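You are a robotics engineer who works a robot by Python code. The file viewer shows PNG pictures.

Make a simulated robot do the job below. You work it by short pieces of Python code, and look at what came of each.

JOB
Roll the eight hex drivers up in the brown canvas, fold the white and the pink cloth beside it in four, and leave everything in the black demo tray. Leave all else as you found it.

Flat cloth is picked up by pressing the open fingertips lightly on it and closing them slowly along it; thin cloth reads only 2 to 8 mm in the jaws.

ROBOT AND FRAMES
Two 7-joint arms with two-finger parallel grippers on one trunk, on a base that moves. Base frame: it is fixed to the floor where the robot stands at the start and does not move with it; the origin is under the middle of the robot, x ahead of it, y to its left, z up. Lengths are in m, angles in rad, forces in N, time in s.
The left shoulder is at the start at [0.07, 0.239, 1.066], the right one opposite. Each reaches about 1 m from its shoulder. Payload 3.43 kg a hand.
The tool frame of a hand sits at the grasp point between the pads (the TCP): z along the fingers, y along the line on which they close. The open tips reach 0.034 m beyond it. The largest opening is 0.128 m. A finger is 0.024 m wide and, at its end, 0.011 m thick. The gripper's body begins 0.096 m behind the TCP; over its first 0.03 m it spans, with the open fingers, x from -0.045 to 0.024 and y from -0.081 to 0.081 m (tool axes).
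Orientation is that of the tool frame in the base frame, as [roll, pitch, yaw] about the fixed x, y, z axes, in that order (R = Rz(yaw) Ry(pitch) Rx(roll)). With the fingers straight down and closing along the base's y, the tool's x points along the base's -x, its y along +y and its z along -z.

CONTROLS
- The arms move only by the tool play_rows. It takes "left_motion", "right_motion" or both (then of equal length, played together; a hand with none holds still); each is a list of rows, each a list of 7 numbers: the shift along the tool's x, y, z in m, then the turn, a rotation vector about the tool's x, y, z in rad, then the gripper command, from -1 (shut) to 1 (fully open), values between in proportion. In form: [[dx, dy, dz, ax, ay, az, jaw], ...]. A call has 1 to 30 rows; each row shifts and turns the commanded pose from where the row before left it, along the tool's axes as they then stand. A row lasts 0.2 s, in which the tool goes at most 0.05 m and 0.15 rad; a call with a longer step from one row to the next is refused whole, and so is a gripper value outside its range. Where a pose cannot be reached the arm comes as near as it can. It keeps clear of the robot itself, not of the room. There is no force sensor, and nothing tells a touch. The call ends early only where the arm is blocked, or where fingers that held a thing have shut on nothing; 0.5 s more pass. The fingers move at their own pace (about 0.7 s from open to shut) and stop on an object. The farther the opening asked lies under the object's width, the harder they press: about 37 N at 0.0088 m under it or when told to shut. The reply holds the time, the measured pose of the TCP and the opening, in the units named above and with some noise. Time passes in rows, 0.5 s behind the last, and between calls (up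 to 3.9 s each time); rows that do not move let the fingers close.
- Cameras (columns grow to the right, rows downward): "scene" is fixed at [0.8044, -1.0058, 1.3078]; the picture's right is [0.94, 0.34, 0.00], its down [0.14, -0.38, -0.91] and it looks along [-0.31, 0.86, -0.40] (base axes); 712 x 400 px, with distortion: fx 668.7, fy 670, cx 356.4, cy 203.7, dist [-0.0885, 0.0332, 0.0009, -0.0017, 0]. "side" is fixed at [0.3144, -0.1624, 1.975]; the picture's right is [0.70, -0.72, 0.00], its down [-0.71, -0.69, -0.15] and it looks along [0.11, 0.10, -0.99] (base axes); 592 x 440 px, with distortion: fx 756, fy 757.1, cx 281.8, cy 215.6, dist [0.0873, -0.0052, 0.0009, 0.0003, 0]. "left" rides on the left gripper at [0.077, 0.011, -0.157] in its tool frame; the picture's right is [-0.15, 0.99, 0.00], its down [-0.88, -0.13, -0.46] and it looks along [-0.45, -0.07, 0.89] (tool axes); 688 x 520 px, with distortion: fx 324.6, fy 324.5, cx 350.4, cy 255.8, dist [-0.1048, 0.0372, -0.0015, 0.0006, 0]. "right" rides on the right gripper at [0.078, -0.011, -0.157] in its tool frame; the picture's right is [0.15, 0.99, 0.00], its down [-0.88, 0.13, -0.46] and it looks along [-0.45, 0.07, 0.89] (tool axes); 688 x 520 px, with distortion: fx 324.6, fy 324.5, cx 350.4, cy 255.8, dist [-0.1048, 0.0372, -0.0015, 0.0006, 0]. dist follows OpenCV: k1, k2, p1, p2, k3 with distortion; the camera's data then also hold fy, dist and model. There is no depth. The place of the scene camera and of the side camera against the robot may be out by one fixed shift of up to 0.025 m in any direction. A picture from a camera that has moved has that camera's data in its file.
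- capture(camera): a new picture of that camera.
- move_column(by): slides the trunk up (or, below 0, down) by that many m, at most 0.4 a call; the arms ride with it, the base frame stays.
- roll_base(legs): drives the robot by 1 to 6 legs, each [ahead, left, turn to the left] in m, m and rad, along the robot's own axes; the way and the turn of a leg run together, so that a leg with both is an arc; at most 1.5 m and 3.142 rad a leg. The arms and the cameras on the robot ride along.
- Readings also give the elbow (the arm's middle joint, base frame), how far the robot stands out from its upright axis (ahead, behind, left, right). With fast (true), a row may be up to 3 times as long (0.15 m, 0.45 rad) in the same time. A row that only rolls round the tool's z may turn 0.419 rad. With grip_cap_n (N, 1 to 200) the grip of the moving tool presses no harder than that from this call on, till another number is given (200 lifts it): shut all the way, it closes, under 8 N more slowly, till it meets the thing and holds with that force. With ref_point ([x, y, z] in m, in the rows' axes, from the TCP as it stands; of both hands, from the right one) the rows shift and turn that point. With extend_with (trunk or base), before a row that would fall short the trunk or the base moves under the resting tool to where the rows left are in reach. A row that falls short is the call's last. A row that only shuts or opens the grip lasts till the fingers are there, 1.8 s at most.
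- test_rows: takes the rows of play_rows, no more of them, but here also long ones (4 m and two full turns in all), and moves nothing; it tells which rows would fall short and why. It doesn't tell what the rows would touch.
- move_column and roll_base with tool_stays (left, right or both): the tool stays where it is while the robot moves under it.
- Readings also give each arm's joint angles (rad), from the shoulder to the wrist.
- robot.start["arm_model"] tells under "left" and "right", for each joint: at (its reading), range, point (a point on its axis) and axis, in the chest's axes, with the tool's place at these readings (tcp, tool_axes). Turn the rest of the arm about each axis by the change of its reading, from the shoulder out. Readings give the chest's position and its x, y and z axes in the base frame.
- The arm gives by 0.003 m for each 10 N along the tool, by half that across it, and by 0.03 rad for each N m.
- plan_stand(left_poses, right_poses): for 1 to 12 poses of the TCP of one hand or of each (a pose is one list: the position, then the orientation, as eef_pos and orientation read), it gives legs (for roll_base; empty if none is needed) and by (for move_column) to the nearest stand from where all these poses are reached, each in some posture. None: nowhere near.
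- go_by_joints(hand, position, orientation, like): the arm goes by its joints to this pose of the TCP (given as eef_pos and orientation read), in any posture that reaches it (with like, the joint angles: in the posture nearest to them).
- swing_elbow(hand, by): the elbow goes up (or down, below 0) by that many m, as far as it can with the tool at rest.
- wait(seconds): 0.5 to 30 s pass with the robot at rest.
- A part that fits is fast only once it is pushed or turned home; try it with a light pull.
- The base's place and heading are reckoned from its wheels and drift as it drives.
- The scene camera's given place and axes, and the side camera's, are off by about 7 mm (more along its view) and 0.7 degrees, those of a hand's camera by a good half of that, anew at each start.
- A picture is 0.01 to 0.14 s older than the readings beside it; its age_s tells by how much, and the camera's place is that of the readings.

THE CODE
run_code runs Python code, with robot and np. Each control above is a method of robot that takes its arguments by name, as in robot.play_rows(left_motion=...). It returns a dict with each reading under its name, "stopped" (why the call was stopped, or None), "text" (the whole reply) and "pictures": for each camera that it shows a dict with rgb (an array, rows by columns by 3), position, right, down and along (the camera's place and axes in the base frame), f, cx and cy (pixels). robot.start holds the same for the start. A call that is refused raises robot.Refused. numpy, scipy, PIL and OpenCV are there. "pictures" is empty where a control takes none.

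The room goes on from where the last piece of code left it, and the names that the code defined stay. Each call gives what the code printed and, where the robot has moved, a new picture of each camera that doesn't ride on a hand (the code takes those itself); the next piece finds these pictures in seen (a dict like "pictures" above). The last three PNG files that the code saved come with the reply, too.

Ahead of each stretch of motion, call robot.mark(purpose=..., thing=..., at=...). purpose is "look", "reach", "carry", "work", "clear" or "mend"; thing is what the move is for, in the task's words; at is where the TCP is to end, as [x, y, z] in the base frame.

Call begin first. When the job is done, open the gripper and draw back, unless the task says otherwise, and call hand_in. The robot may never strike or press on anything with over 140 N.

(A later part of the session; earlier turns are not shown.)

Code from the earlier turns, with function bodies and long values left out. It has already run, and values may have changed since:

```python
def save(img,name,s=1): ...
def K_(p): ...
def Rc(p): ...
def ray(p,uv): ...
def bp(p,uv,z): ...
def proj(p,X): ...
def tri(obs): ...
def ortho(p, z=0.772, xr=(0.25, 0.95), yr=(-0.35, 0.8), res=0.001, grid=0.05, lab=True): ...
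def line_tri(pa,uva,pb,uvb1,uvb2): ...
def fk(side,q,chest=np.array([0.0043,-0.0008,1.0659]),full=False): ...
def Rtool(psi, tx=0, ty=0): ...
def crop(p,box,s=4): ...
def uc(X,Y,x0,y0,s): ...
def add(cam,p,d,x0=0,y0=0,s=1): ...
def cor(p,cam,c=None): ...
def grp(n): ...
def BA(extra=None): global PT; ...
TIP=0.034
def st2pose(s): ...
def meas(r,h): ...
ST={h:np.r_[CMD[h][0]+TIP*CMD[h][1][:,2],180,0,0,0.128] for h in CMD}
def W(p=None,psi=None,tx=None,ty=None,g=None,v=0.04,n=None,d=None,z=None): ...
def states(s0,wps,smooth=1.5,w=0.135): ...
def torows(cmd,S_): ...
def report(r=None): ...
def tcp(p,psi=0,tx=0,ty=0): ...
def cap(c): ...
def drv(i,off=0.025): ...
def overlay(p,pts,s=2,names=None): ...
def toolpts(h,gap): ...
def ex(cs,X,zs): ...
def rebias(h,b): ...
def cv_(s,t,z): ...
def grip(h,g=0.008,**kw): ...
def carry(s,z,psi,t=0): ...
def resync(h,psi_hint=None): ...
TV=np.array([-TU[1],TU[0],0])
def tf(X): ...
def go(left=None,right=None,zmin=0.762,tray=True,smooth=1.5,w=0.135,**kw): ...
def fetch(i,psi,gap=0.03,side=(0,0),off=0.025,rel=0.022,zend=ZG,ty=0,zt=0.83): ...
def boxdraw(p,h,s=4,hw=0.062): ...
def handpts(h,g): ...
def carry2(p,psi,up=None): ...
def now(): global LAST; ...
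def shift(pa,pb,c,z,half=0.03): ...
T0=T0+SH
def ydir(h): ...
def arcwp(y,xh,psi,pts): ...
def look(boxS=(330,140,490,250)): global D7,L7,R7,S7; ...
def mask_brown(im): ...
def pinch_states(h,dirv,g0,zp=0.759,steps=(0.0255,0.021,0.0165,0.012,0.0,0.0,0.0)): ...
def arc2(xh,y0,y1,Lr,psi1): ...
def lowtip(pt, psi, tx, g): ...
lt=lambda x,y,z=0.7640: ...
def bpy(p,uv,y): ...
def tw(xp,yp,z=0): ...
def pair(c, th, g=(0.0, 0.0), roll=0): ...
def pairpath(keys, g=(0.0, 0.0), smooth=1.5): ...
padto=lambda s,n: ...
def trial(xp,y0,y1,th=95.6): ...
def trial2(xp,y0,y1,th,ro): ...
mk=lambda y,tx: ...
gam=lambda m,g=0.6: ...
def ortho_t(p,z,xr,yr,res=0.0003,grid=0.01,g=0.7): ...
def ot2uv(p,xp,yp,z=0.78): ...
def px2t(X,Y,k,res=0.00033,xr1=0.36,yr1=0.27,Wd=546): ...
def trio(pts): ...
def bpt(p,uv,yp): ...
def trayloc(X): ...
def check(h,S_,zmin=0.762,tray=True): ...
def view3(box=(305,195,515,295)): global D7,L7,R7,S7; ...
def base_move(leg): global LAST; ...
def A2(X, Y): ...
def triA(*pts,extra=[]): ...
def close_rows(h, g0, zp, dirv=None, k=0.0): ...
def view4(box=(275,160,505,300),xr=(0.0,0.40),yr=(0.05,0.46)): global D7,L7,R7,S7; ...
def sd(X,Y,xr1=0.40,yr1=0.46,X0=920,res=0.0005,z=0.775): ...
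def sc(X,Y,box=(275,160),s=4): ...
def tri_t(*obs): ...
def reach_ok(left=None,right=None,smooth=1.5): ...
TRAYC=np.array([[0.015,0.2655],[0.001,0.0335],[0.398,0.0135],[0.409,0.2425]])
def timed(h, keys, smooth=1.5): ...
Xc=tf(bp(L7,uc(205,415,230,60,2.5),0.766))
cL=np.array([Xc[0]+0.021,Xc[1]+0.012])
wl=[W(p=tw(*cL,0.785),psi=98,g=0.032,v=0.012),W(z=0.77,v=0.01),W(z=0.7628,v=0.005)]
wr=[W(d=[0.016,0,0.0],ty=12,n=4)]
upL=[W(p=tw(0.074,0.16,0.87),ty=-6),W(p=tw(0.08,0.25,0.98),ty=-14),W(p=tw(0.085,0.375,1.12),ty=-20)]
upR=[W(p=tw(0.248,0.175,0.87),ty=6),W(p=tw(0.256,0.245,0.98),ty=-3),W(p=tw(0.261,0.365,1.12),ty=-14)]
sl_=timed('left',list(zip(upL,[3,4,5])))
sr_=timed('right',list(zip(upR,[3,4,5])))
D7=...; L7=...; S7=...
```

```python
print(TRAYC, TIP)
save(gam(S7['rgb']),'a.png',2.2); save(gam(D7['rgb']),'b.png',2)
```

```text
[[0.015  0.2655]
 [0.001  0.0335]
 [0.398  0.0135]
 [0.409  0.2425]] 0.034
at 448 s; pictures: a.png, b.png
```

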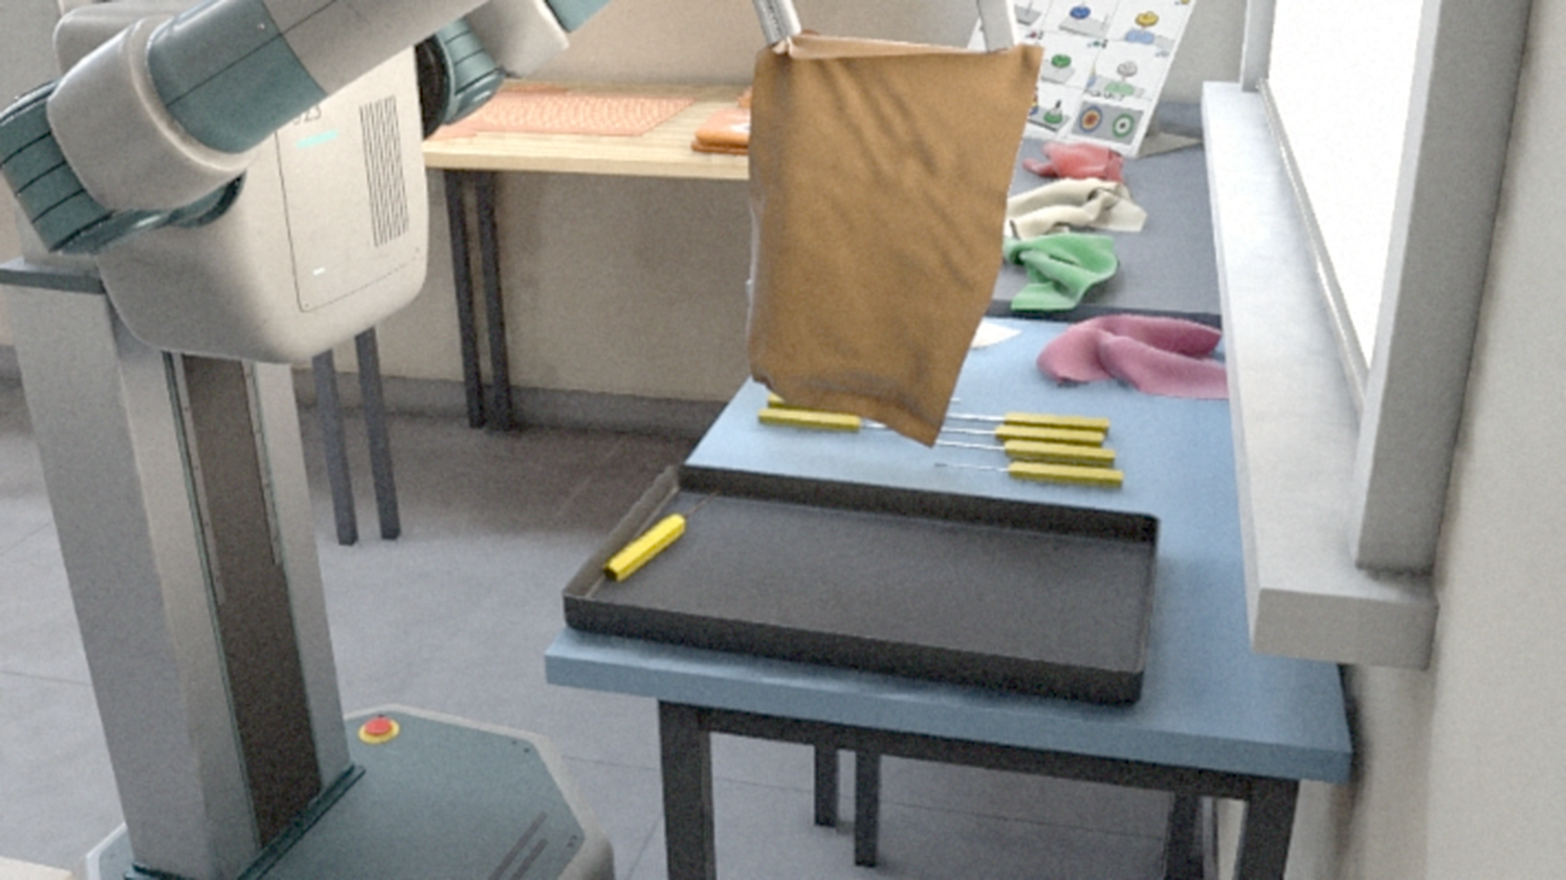

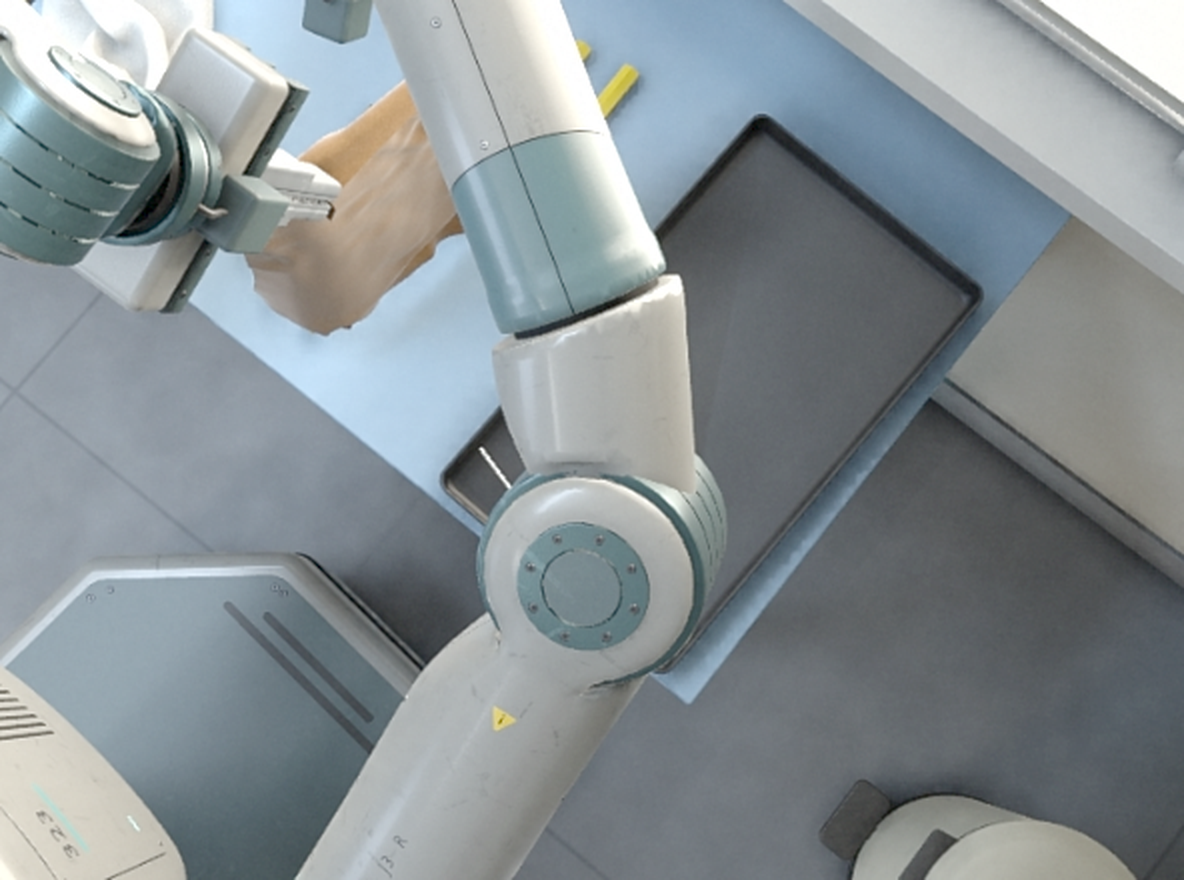

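```python
import linecache
def onplane(p,uv,yp):
    d=ray(p,uv); o=np.array(p['position']); t=(yp-(o-T0)@TV)/(d@TV); return tf(o+d*t)
for nm,(X,Y) in dict(farbot=(935,445),nearbot=(757,378),near2=(778,394),mid=(850,415),fartop=(1043,45),neartop=(757,57),ltip=(785,40),rtip=(1000,48)).items():
    uv=((X+.5)/2.2-.5,(Y+.5)/2.2-.5)
    print(nm,[onplane(S7,uv,y).round(3) for y in(0.35,0.37,0.39)])
save(gam(crop(S7,(320,0,500,220),5)),'a.png'); save(np.hstack([gam(crop(L7,(200,70,580,260),3)),gam(crop(D7,(110,20,260,210),3))]),'b.png')
```

```text
farbot [array([0.216, 0.35 , 0.786]), array([0.214, 0.37 , 0.777]), array([0.211, 0.39 , 0.768])]
nearbot [array([0.06 , 0.35 , 0.835]), array([0.054, 0.37 , 0.827]), array([0.049, 0.39 , 0.819])]
near2 [array([0.078, 0.35 , 0.821]), array([0.073, 0.37 , 0.813]), array([0.068, 0.39 , 0.805])]
mid [array([0.142, 0.35 , 0.807]), array([0.138, 0.37 , 0.799]), array([0.134, 0.39 , 0.79 ])]
fartop [array([0.29 , 0.35 , 1.124]), array([0.289, 0.37 , 1.121]), array([0.287, 0.39 , 1.118])]
neartop [array([0.065, 0.35 , 1.108]), array([0.06 , 0.37 , 1.105]), array([0.055, 0.39 , 1.102])]
ltip [array([0.088, 0.35 , 1.122]), array([0.083, 0.37 , 1.119]), array([0.079, 0.39 , 1.116])]
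rtip [array([0.257, 0.35 , 1.121]), array([0.256, 0.37 , 1.118]), array([0.254, 0.39 , 1.115])]
at 448 s; pictures: a.png, b.png
```

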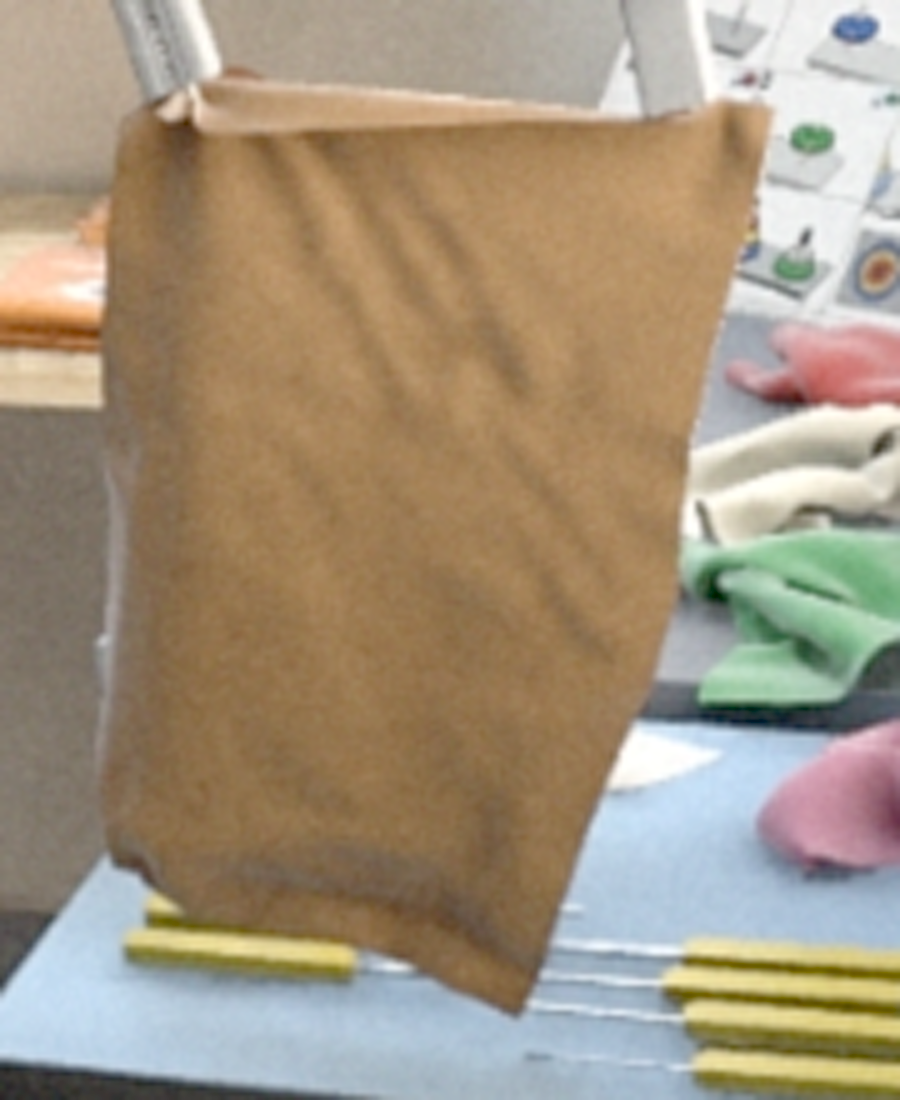

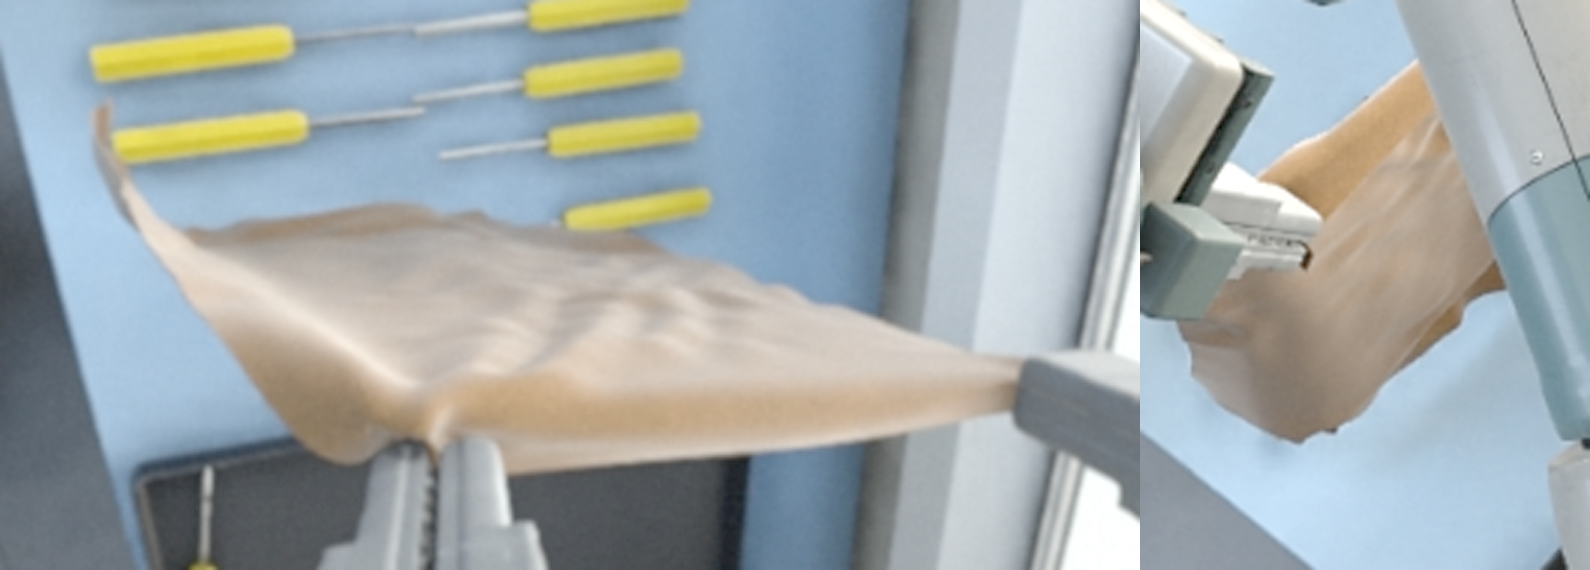

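```python
wl=[W(p=tw(0.088,0.372,1.100),v=0.012)]
wr=[W(p=tw(0.2625,0.365,1.133),v=0.008)]
if reach_ok(wl,wr):
    robot.mark(purpose='mend',thing='brown canvas',at=tcp(tw(0.2625,0.365,1.133),184,-1,-14))
    go(left=wl,right=wr,tray=False)
    R7=cap('right');L7=cap('left');S7=cap('scene');D7=cap('side')
    save(gam(crop(S7,(320,0,500,220),5)),'a.png'); save(np.hstack([gam(crop(L7,(200,70,580,260),3)),gam(crop(D7,(110,20,260,210),3))]),'b.png')
```

```text
4 rows
left tip [0.4179 0.1231 1.0995] err mm [-1.3  1.5 -0.5] rot mrad [-2. -2.  5.] gap 0.0017 q [2.152, 0.504, -1.393, 2.042, 1.881, -1.726, 0.15]
right tip [0.5937 0.1319 1.1325] err mm [ 0.3  0.3 -0.5] rot mrad [-3.  1. -3.] gap 0.0 q [2.07, -0.086, -1.445, 0.948, -1.433, 1.819, -2.142]
t 449.1 chest [-0.0729, 0.0339, 1.0661] stopped None
at 450 s; pictures: scene, side, a.png, b.png
```

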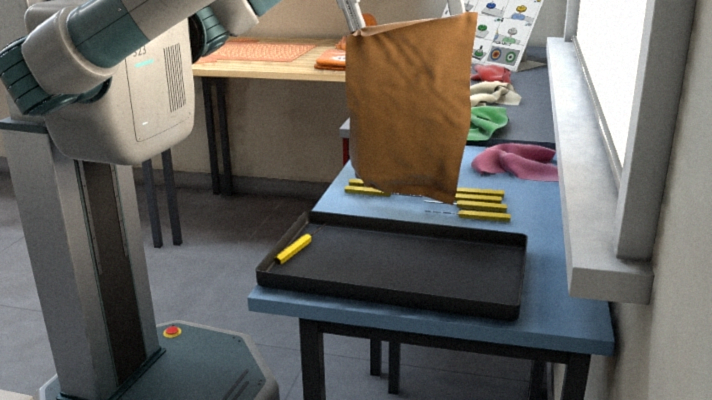

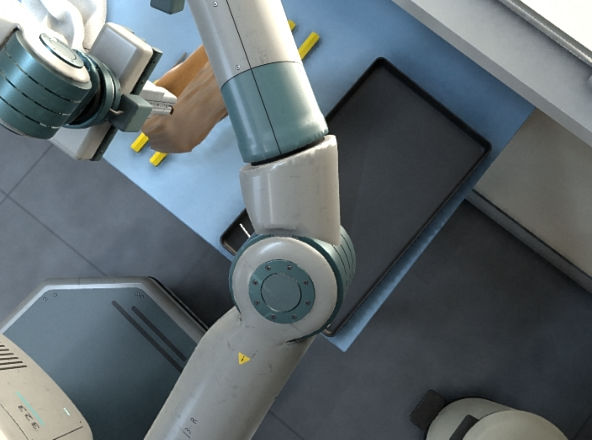

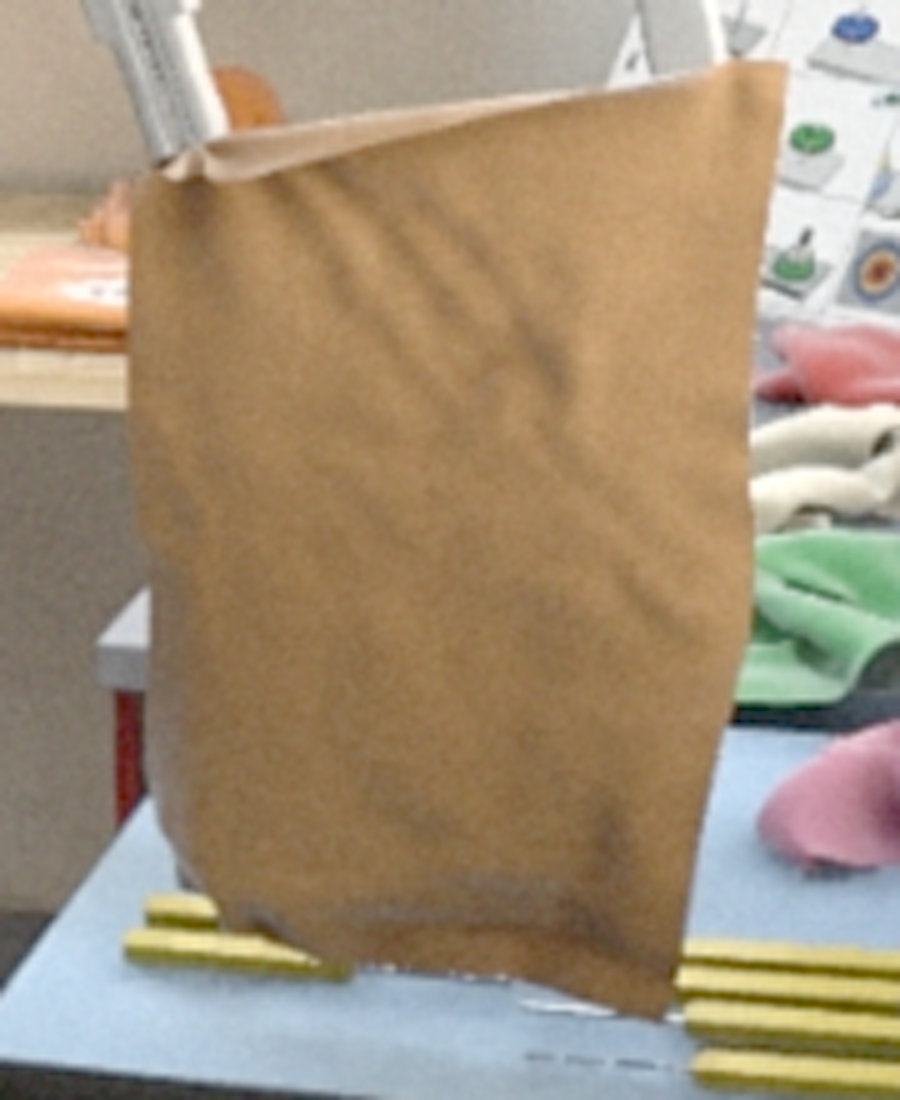

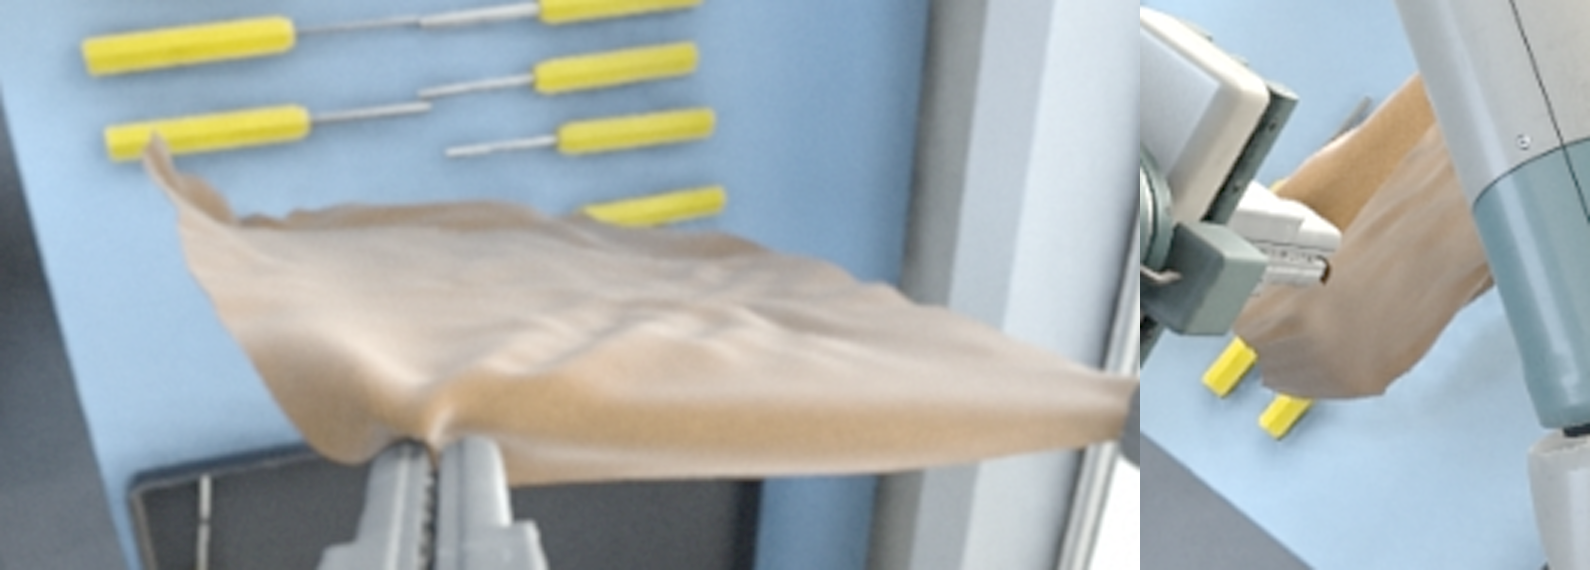

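```python
KR=[((0.262,0.345,1.112),-13,2),((0.259,0.275,1.035),-7,5),((0.257,0.238,1.008),-4,2.5),((0.256,0.215,0.960),0,3)]
KL=[((0.0875,0.353,1.079),-19,2),((0.0845,0.285,1.002),-15,5),((0.0825,0.248,0.975),-13,2.5),((0.0815,0.225,0.927),-10,3)]
sr_=timed('right',[(W(p=tw(*p),ty=t),n) for p,t,n in KR]); sl_=timed('left',[(W(p=tw(*p),ty=t),n) for p,t,n in KL])
if reach_ok(sl_,sr_):
    robot.mark(purpose='mend',thing='brown canvas into the black demo tray',at=tcp(tw(0.2475,0.047,0.773),184,-1,8))
    go(left=sl_,right=sr_,tray=False)
    R7=cap('right');L7=cap('left');S7=cap('scene');D7=cap('side')
    save(np.hstack([R7['rgb'][:400],L7['rgb'][:400]]),'a.png',1.35); save(gam(crop(S7,(290,60,510,270),5)),'b.png')
```

```text
14 rows
left tip [ 0.4263 -0.0246  0.9264] err mm [-0.7  0.8 -0.6] rot mrad [-4. -1.  1.] gap 0.0017 q [1.885, 0.169, -1.56, 1.915, 1.705, -1.55, 0.311]
right tip [ 0.6016 -0.0182  0.9593] err mm [ 0.1  0.2 -0.7] rot mrad [-3.  4. -0.] gap 0.0 q [1.799, 0.258, -1.497, 1.281, -1.407, 1.777, -2.162]
t 453.7 chest [-0.0723, 0.0324, 1.0662] stopped None
at 454 s; pictures: scene, side, a.png, b.png
```

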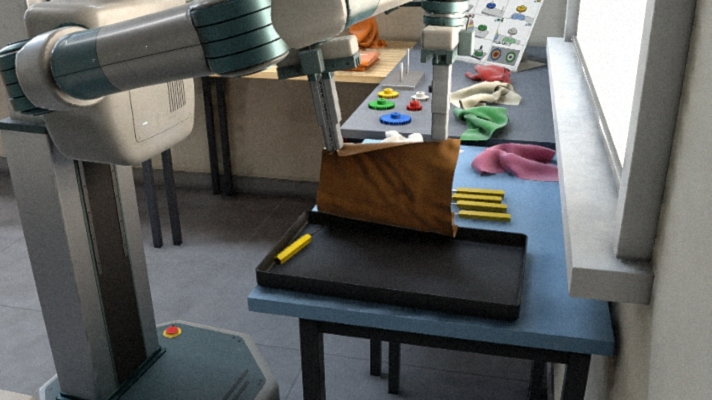

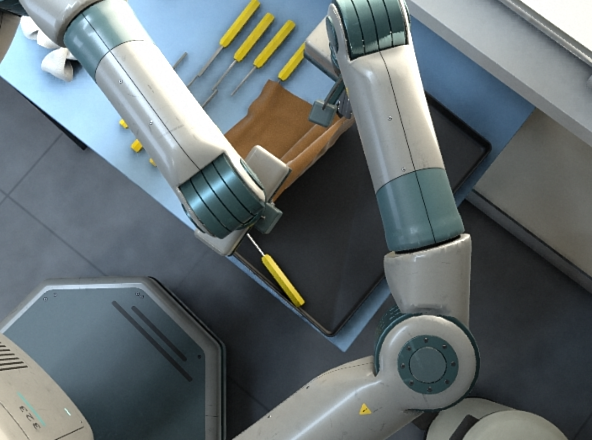

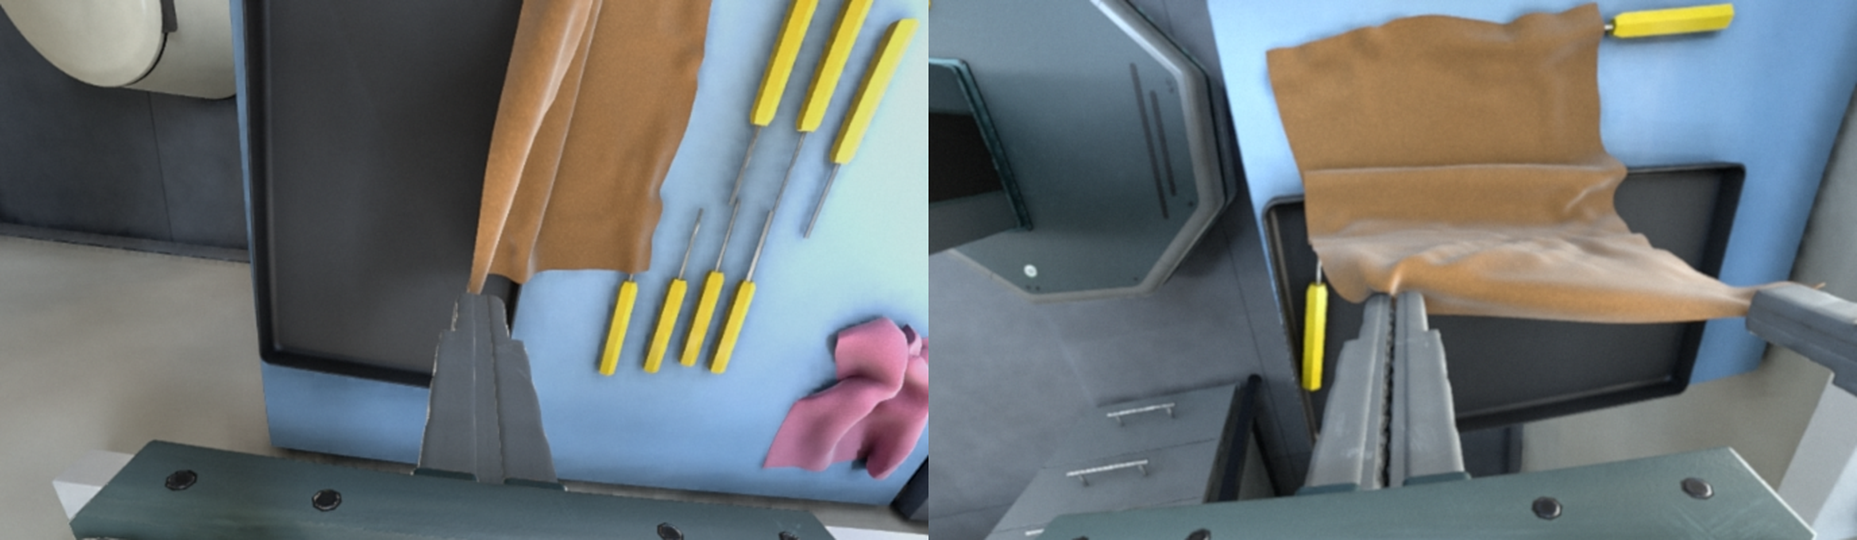

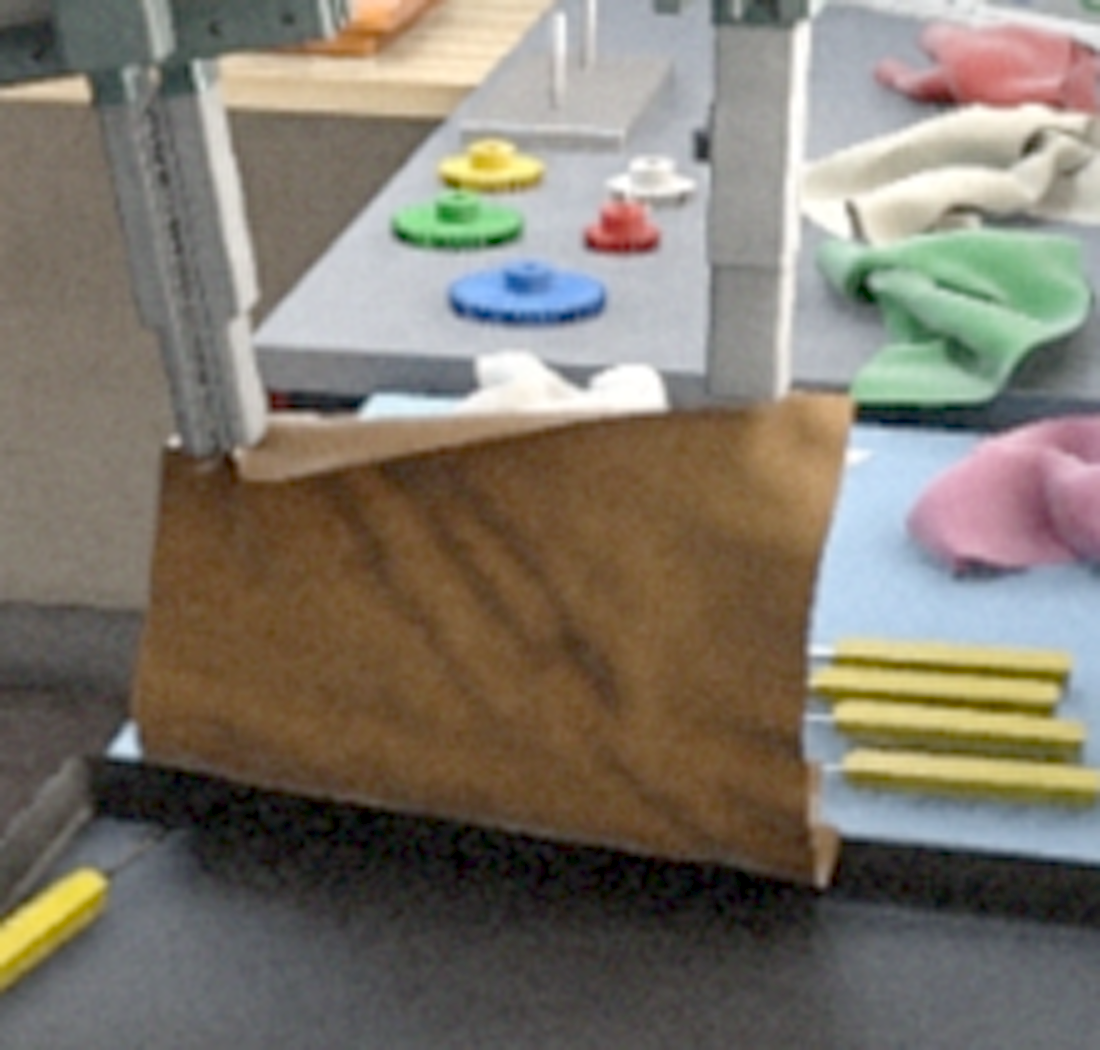

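```python
for nm,(X,Y),z in [('near end',(1267,50),0.762),('far end',(1596,3),0.765),('near rim',(1305,171),0.79),('far rim',(1622,166),0.79),('mid end',(1430,16),0.762),('near U',(1310,240),0.785),('R far end',(649,270),0.765),('R far rim',(527,282),0.79),('D1 front',(1317,286),0.775),('D1 butt',(1311,388),0.775)]:
    p,uv=A2(X,Y); print(nm,tf(bp(p,uv,z)).round(3))
print(tri_t(A2(1310,240),(S7,uc(140,757,290,60,5))))
print([onplane(S7,uc(X,Y,290,60,5),0.225).round(3) for X,Y in[(140,757),(480,820),(820,886)]])
save(ortho_t(L7,0.765,(0.0,0.40),(0.15,0.45),res=0.0005,grid=0.02),'a.png')
```

```text
near end [0.032 0.361 0.762]
far end [0.266 0.372 0.765]
near rim [0.044 0.283 0.79 ]
far rim [0.283 0.261 0.79 ]
mid end [0.144 0.371 0.762]
near U [0.038 0.235 0.785]
R far end [0.268 0.372 0.765]
R far rim [0.286 0.26  0.79 ]
D1 front [0.036 0.195 0.775]
D1 butt [0.013 0.103 0.775]
(array([0.0394, 0.2382, 0.8001]), [(np.float64(0.2), np.float64(-0.1)), (np.float64(-0.1), np.float64(-0.0))])
[array([0.044, 0.225, 0.806]), array([0.166, 0.225, 0.794]), array([0.284, 0.225, 0.781])]
at 454 s; pictures: a.png
```

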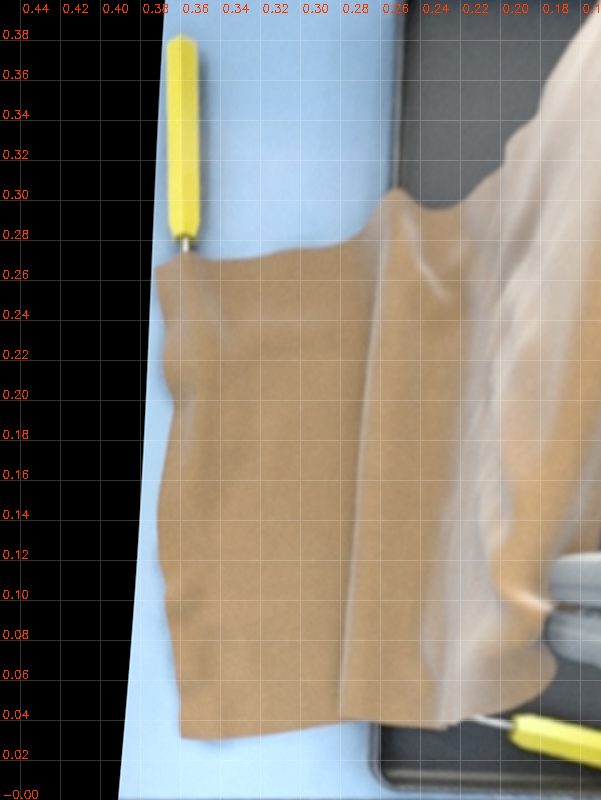

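```python
KR=[((0.266,0.115,0.89),4,5),((0.263,0.012,0.825),8,6)]
KL=[((0.092,0.14,0.865),-7,5),((0.091,0.055,0.815),-4,6)]
sr_=timed('right',[(W(p=tw(*p),ty=t),n) for p,t,n in KR]); sl_=timed('left',[(W(p=tw(*p),ty=t),n) for p,t,n in KL])
if reach_ok(sl_,sr_):
    go(left=sl_,right=sr_,tray=False)
    R7=cap('right');L7=cap('left');S7=cap('scene');D7=cap('side')
    save(np.hstack([R7['rgb'][:400],L7['rgb'][:400]]),'a.png',1.35); save(gam(crop(S7,(260,160,510,310),6)),'b.png')
```

```text
13 rows
left tip [ 0.4535 -0.1927  0.8147] err mm [ 0.4  0.9 -0.3] rot mrad [ 1. -3.  2.] gap 0.0017 q [1.695, -0.23, -1.667, 1.367, 1.637, -1.473, 0.157]
right tip [ 0.6279 -0.2204  0.8245] err mm [-0.5 -0.6 -0.5] rot mrad [-5.  0.  1.] gap 0.0 q [1.609, 0.545, -1.56, 1.218, -1.484, 1.731, -2.525]
t 457.5 chest [-0.0722, 0.0309, 1.0664] stopped None
at 457 s; pictures: scene, side, a.png, b.png
```

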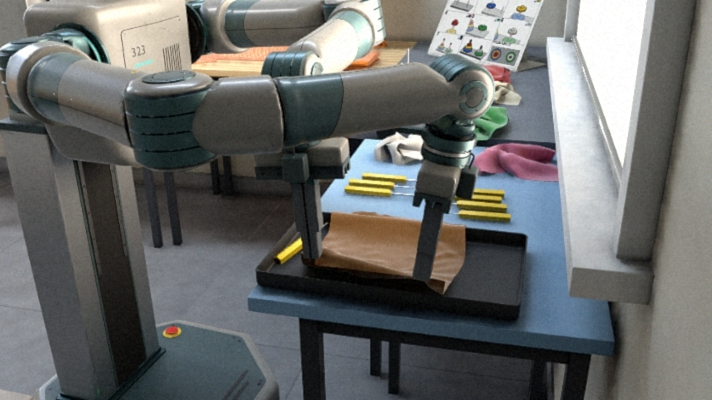

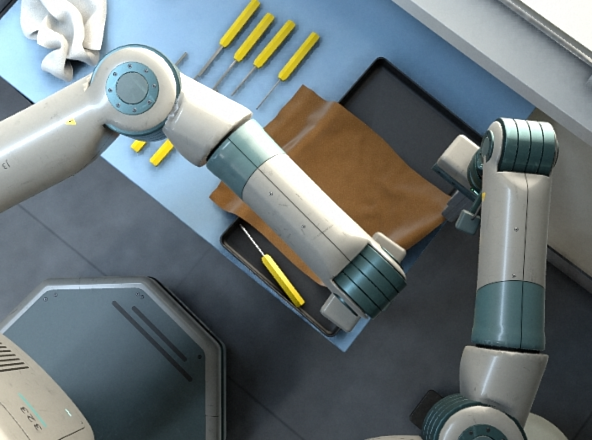

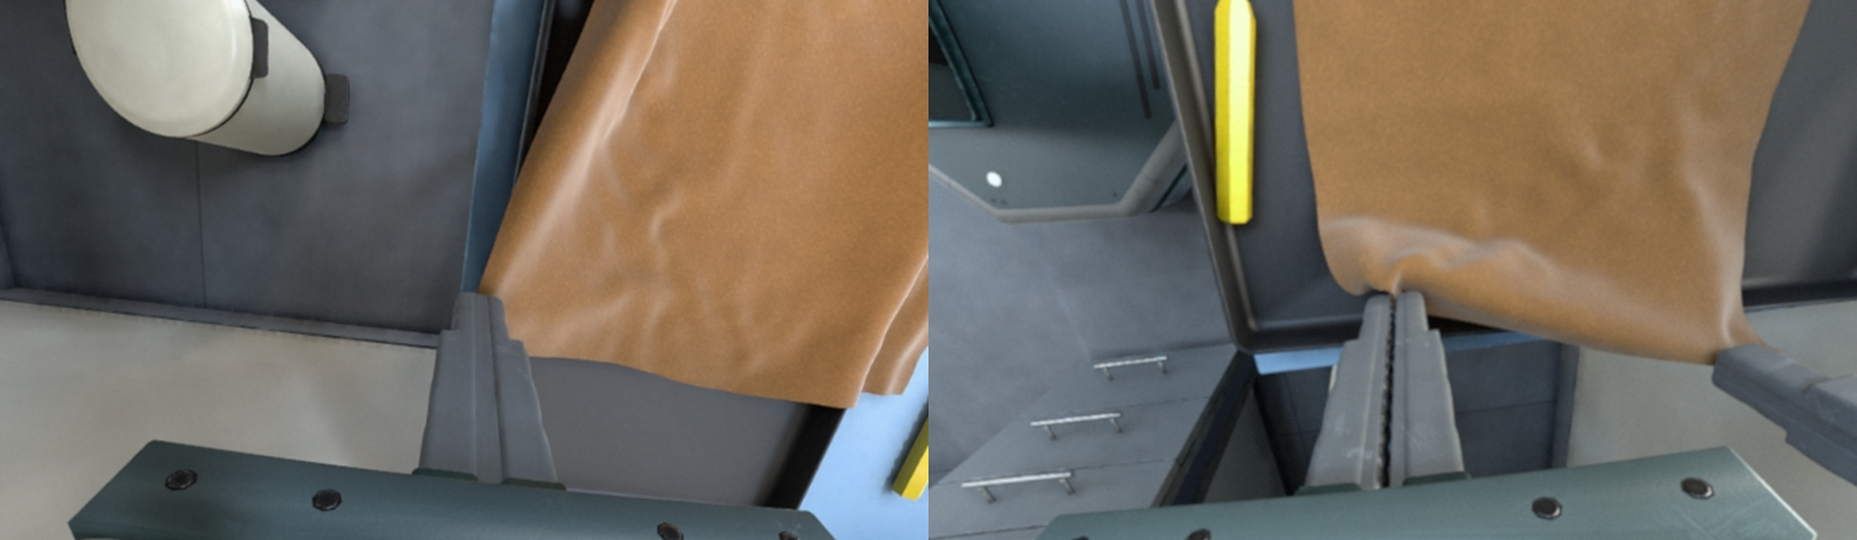

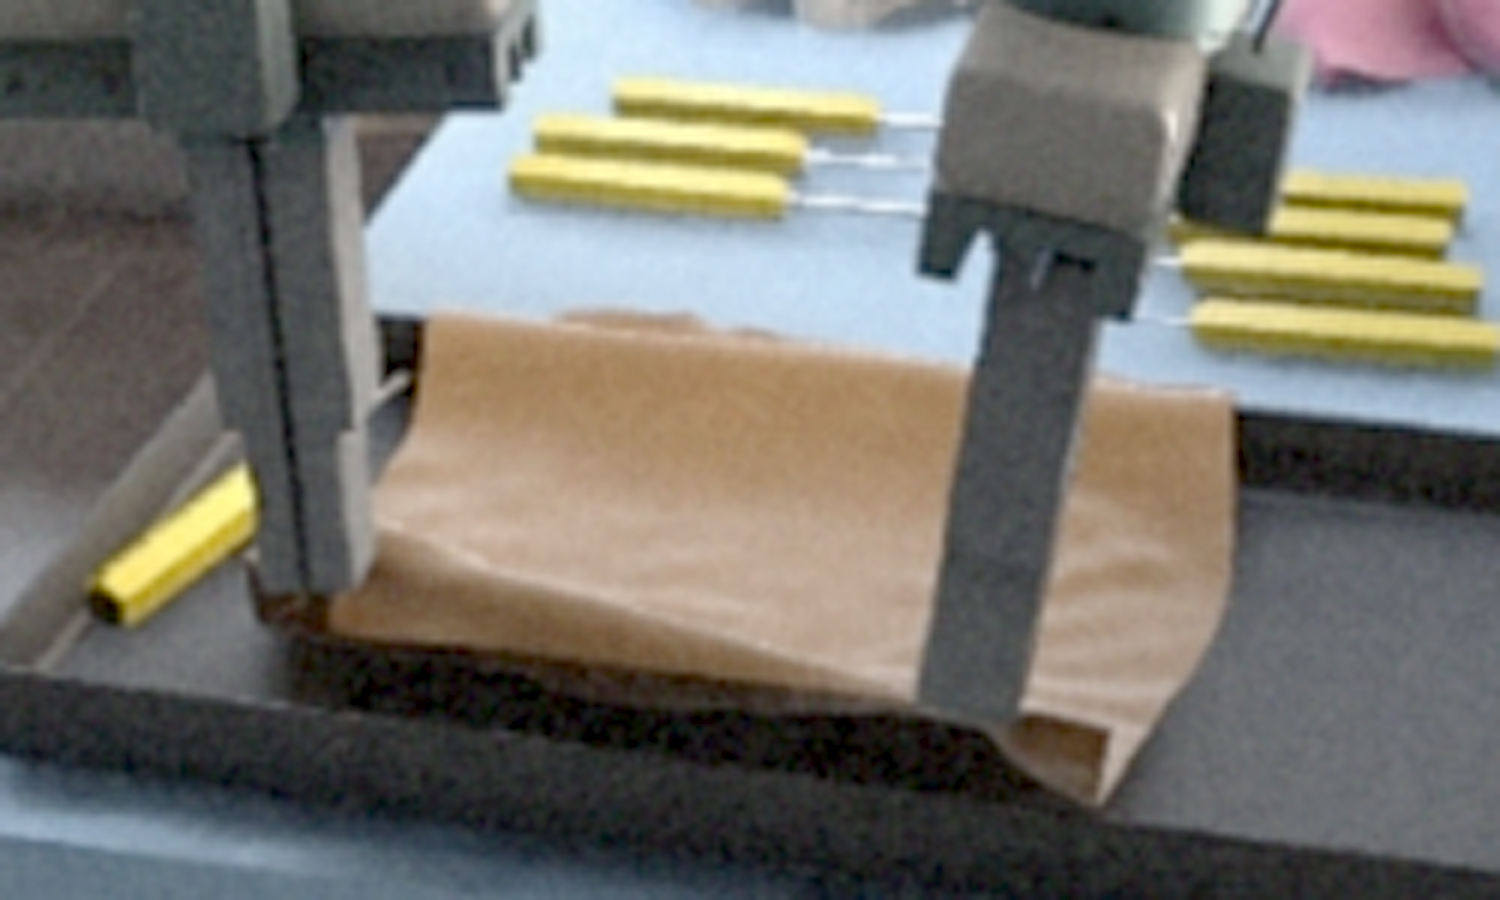

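```python
a=ortho_t(D7,0.768,(-0.02,0.42),(-0.02,0.46),res=0.0005,grid=0.02)
b=ortho_t(L7,0.768,(-0.02,0.42),(-0.02,0.30),res=0.0005,grid=0.02)
save(np.hstack([a,b]),'a.png')
save(np.hstack([R7['rgb'],L7['rgb']]),'b.png',1.2)
```

```text
at 457 s; pictures: a.png, b.png
```

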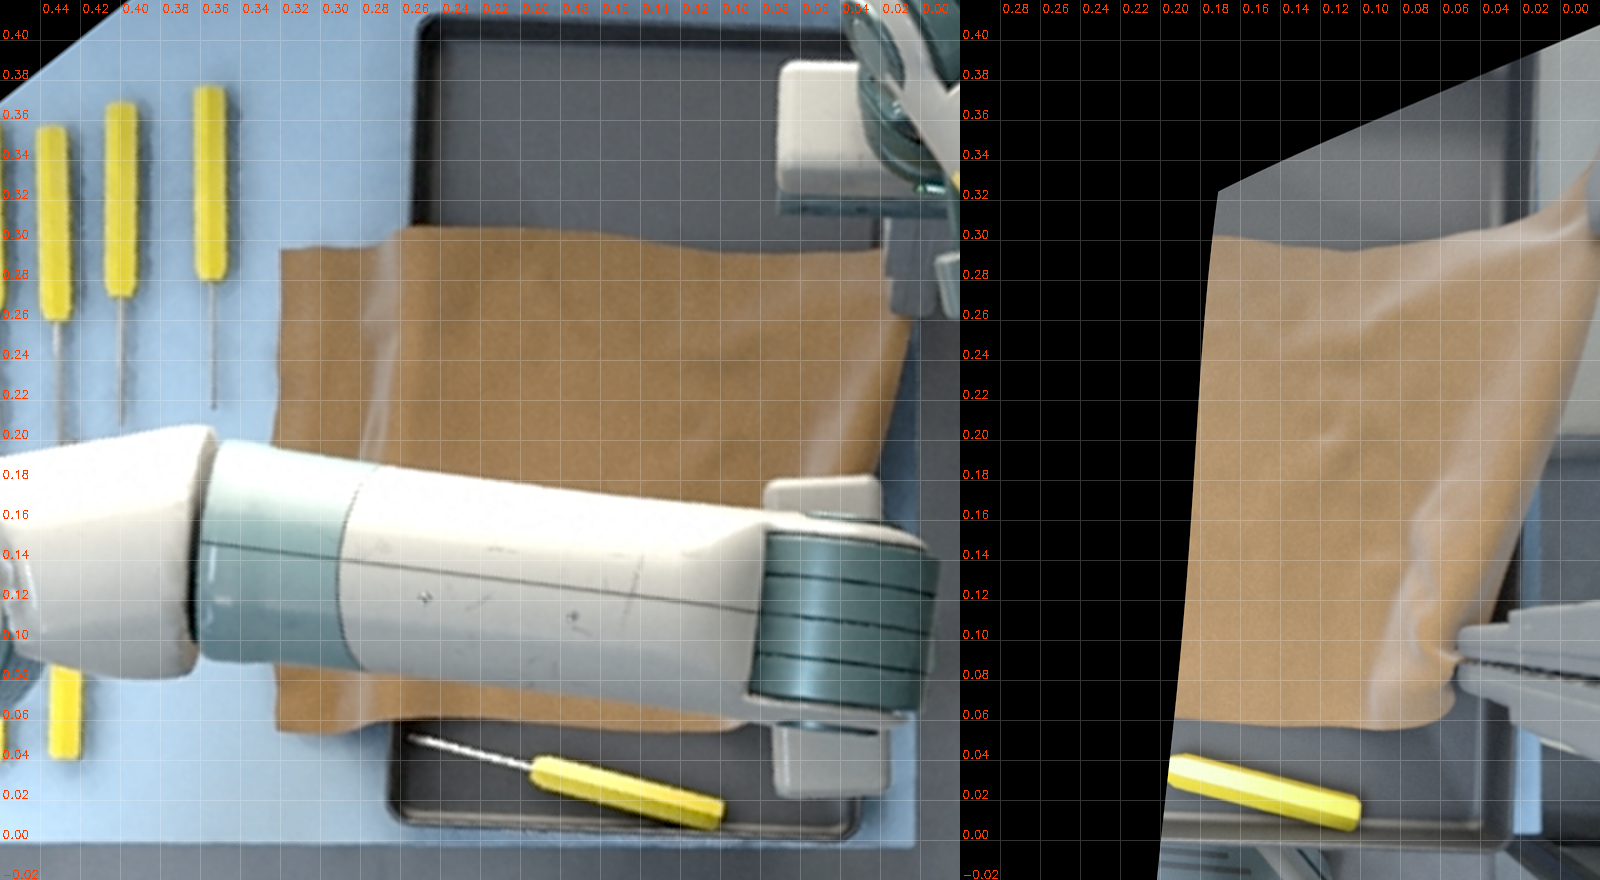

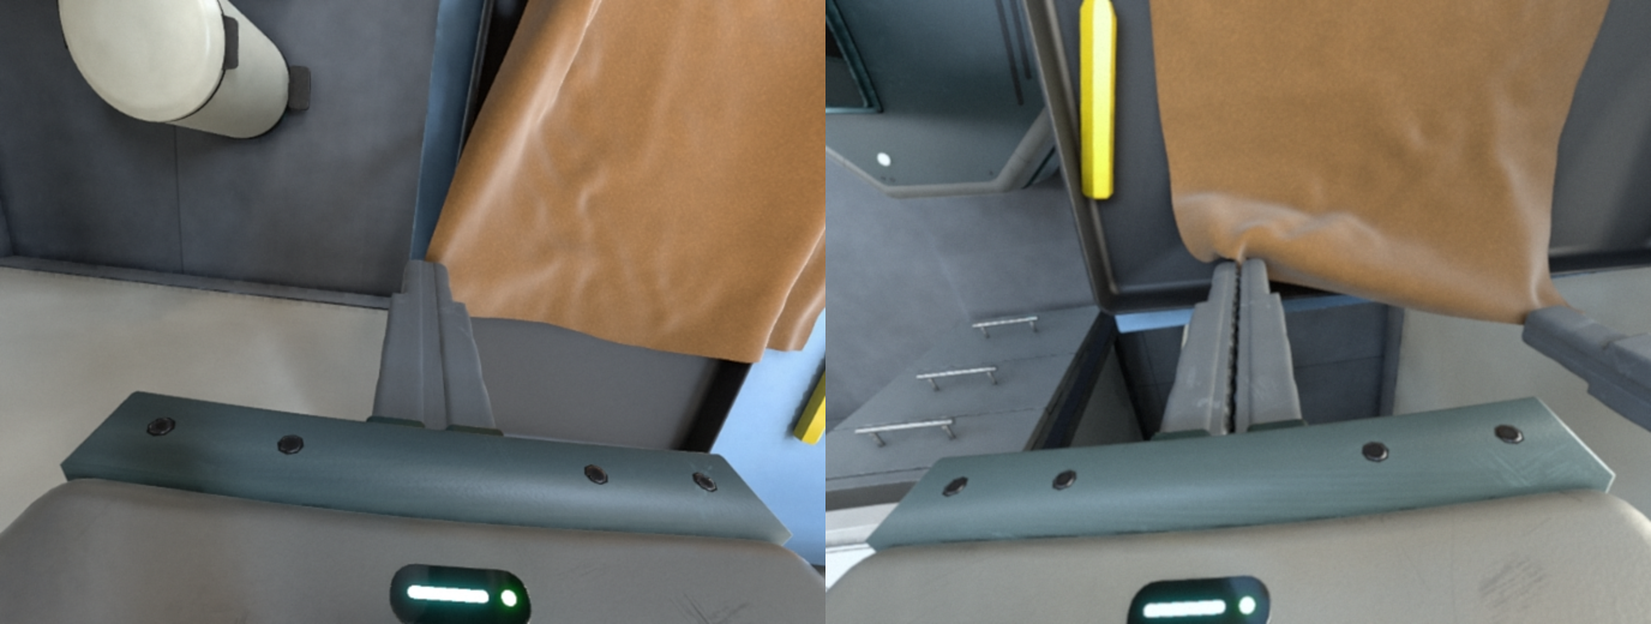

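```python
KR=[((0.2625,0.046,0.803),8,3),((0.2625,0.048,0.7725),8,3)]
KL=[((0.090,0.072,0.795),-4,3),((0.090,0.082,0.776),-4,3)]
sr_=timed('right',[(W(p=tw(*p),ty=t),n) for p,t,n in KR]); sl_=timed('left',[(W(p=tw(*p),ty=t),n) for p,t,n in KL])
if reach_ok(sl_,sr_):
    go(left=sl_,right=sr_,tray=False,quiet=True)
    robot.mark(purpose='clear',thing='brown canvas',at=tcp(tw(0.2625,0.05,0.825),184,-1,8))
    go(left=[W(d=[0,0,0.001],g=0.026,n=2),W(d=[0,0,0.001],n=1),W(p=tw(0.09,0.075,0.83),v=0.02)],right=[W(d=[0,0,0.001],g=0.015,n=2),W(d=[0,0,0.001],n=1),W(p=tw(0.2625,0.05,0.825),v=0.02)],tray=False,smooth=1)
    R7=cap('right');L7=cap('left');S7=cap('scene');D7=cap('side')
    save(np.hstack([R7['rgb'][:400],L7['rgb'][:400]]),'a.png',1.35); save(gam(crop(S7,(260,160,510,310),6)),'b.png')
```

```text
7 rows
left tip [ 0.4501 -0.1728  0.8294] err mm [ 0.   1.  -0.6] rot mrad [-2. -1.  0.] gap 0.0257 q [1.717, -0.178, -1.648, 1.44, 1.651, -1.487, 0.176]
right tip [ 0.6234 -0.182   0.8246] err mm [-0.9 -0.1 -0.4] rot mrad [-3. -5.  1.] gap 0.0149 q [1.618, 0.499, -1.574, 1.243, -1.463, 1.712, -2.456]
t 467.9 chest [-0.0722, 0.0311, 1.0657] stopped None
at 468 s; pictures: scene, side, a.png, b.png
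```

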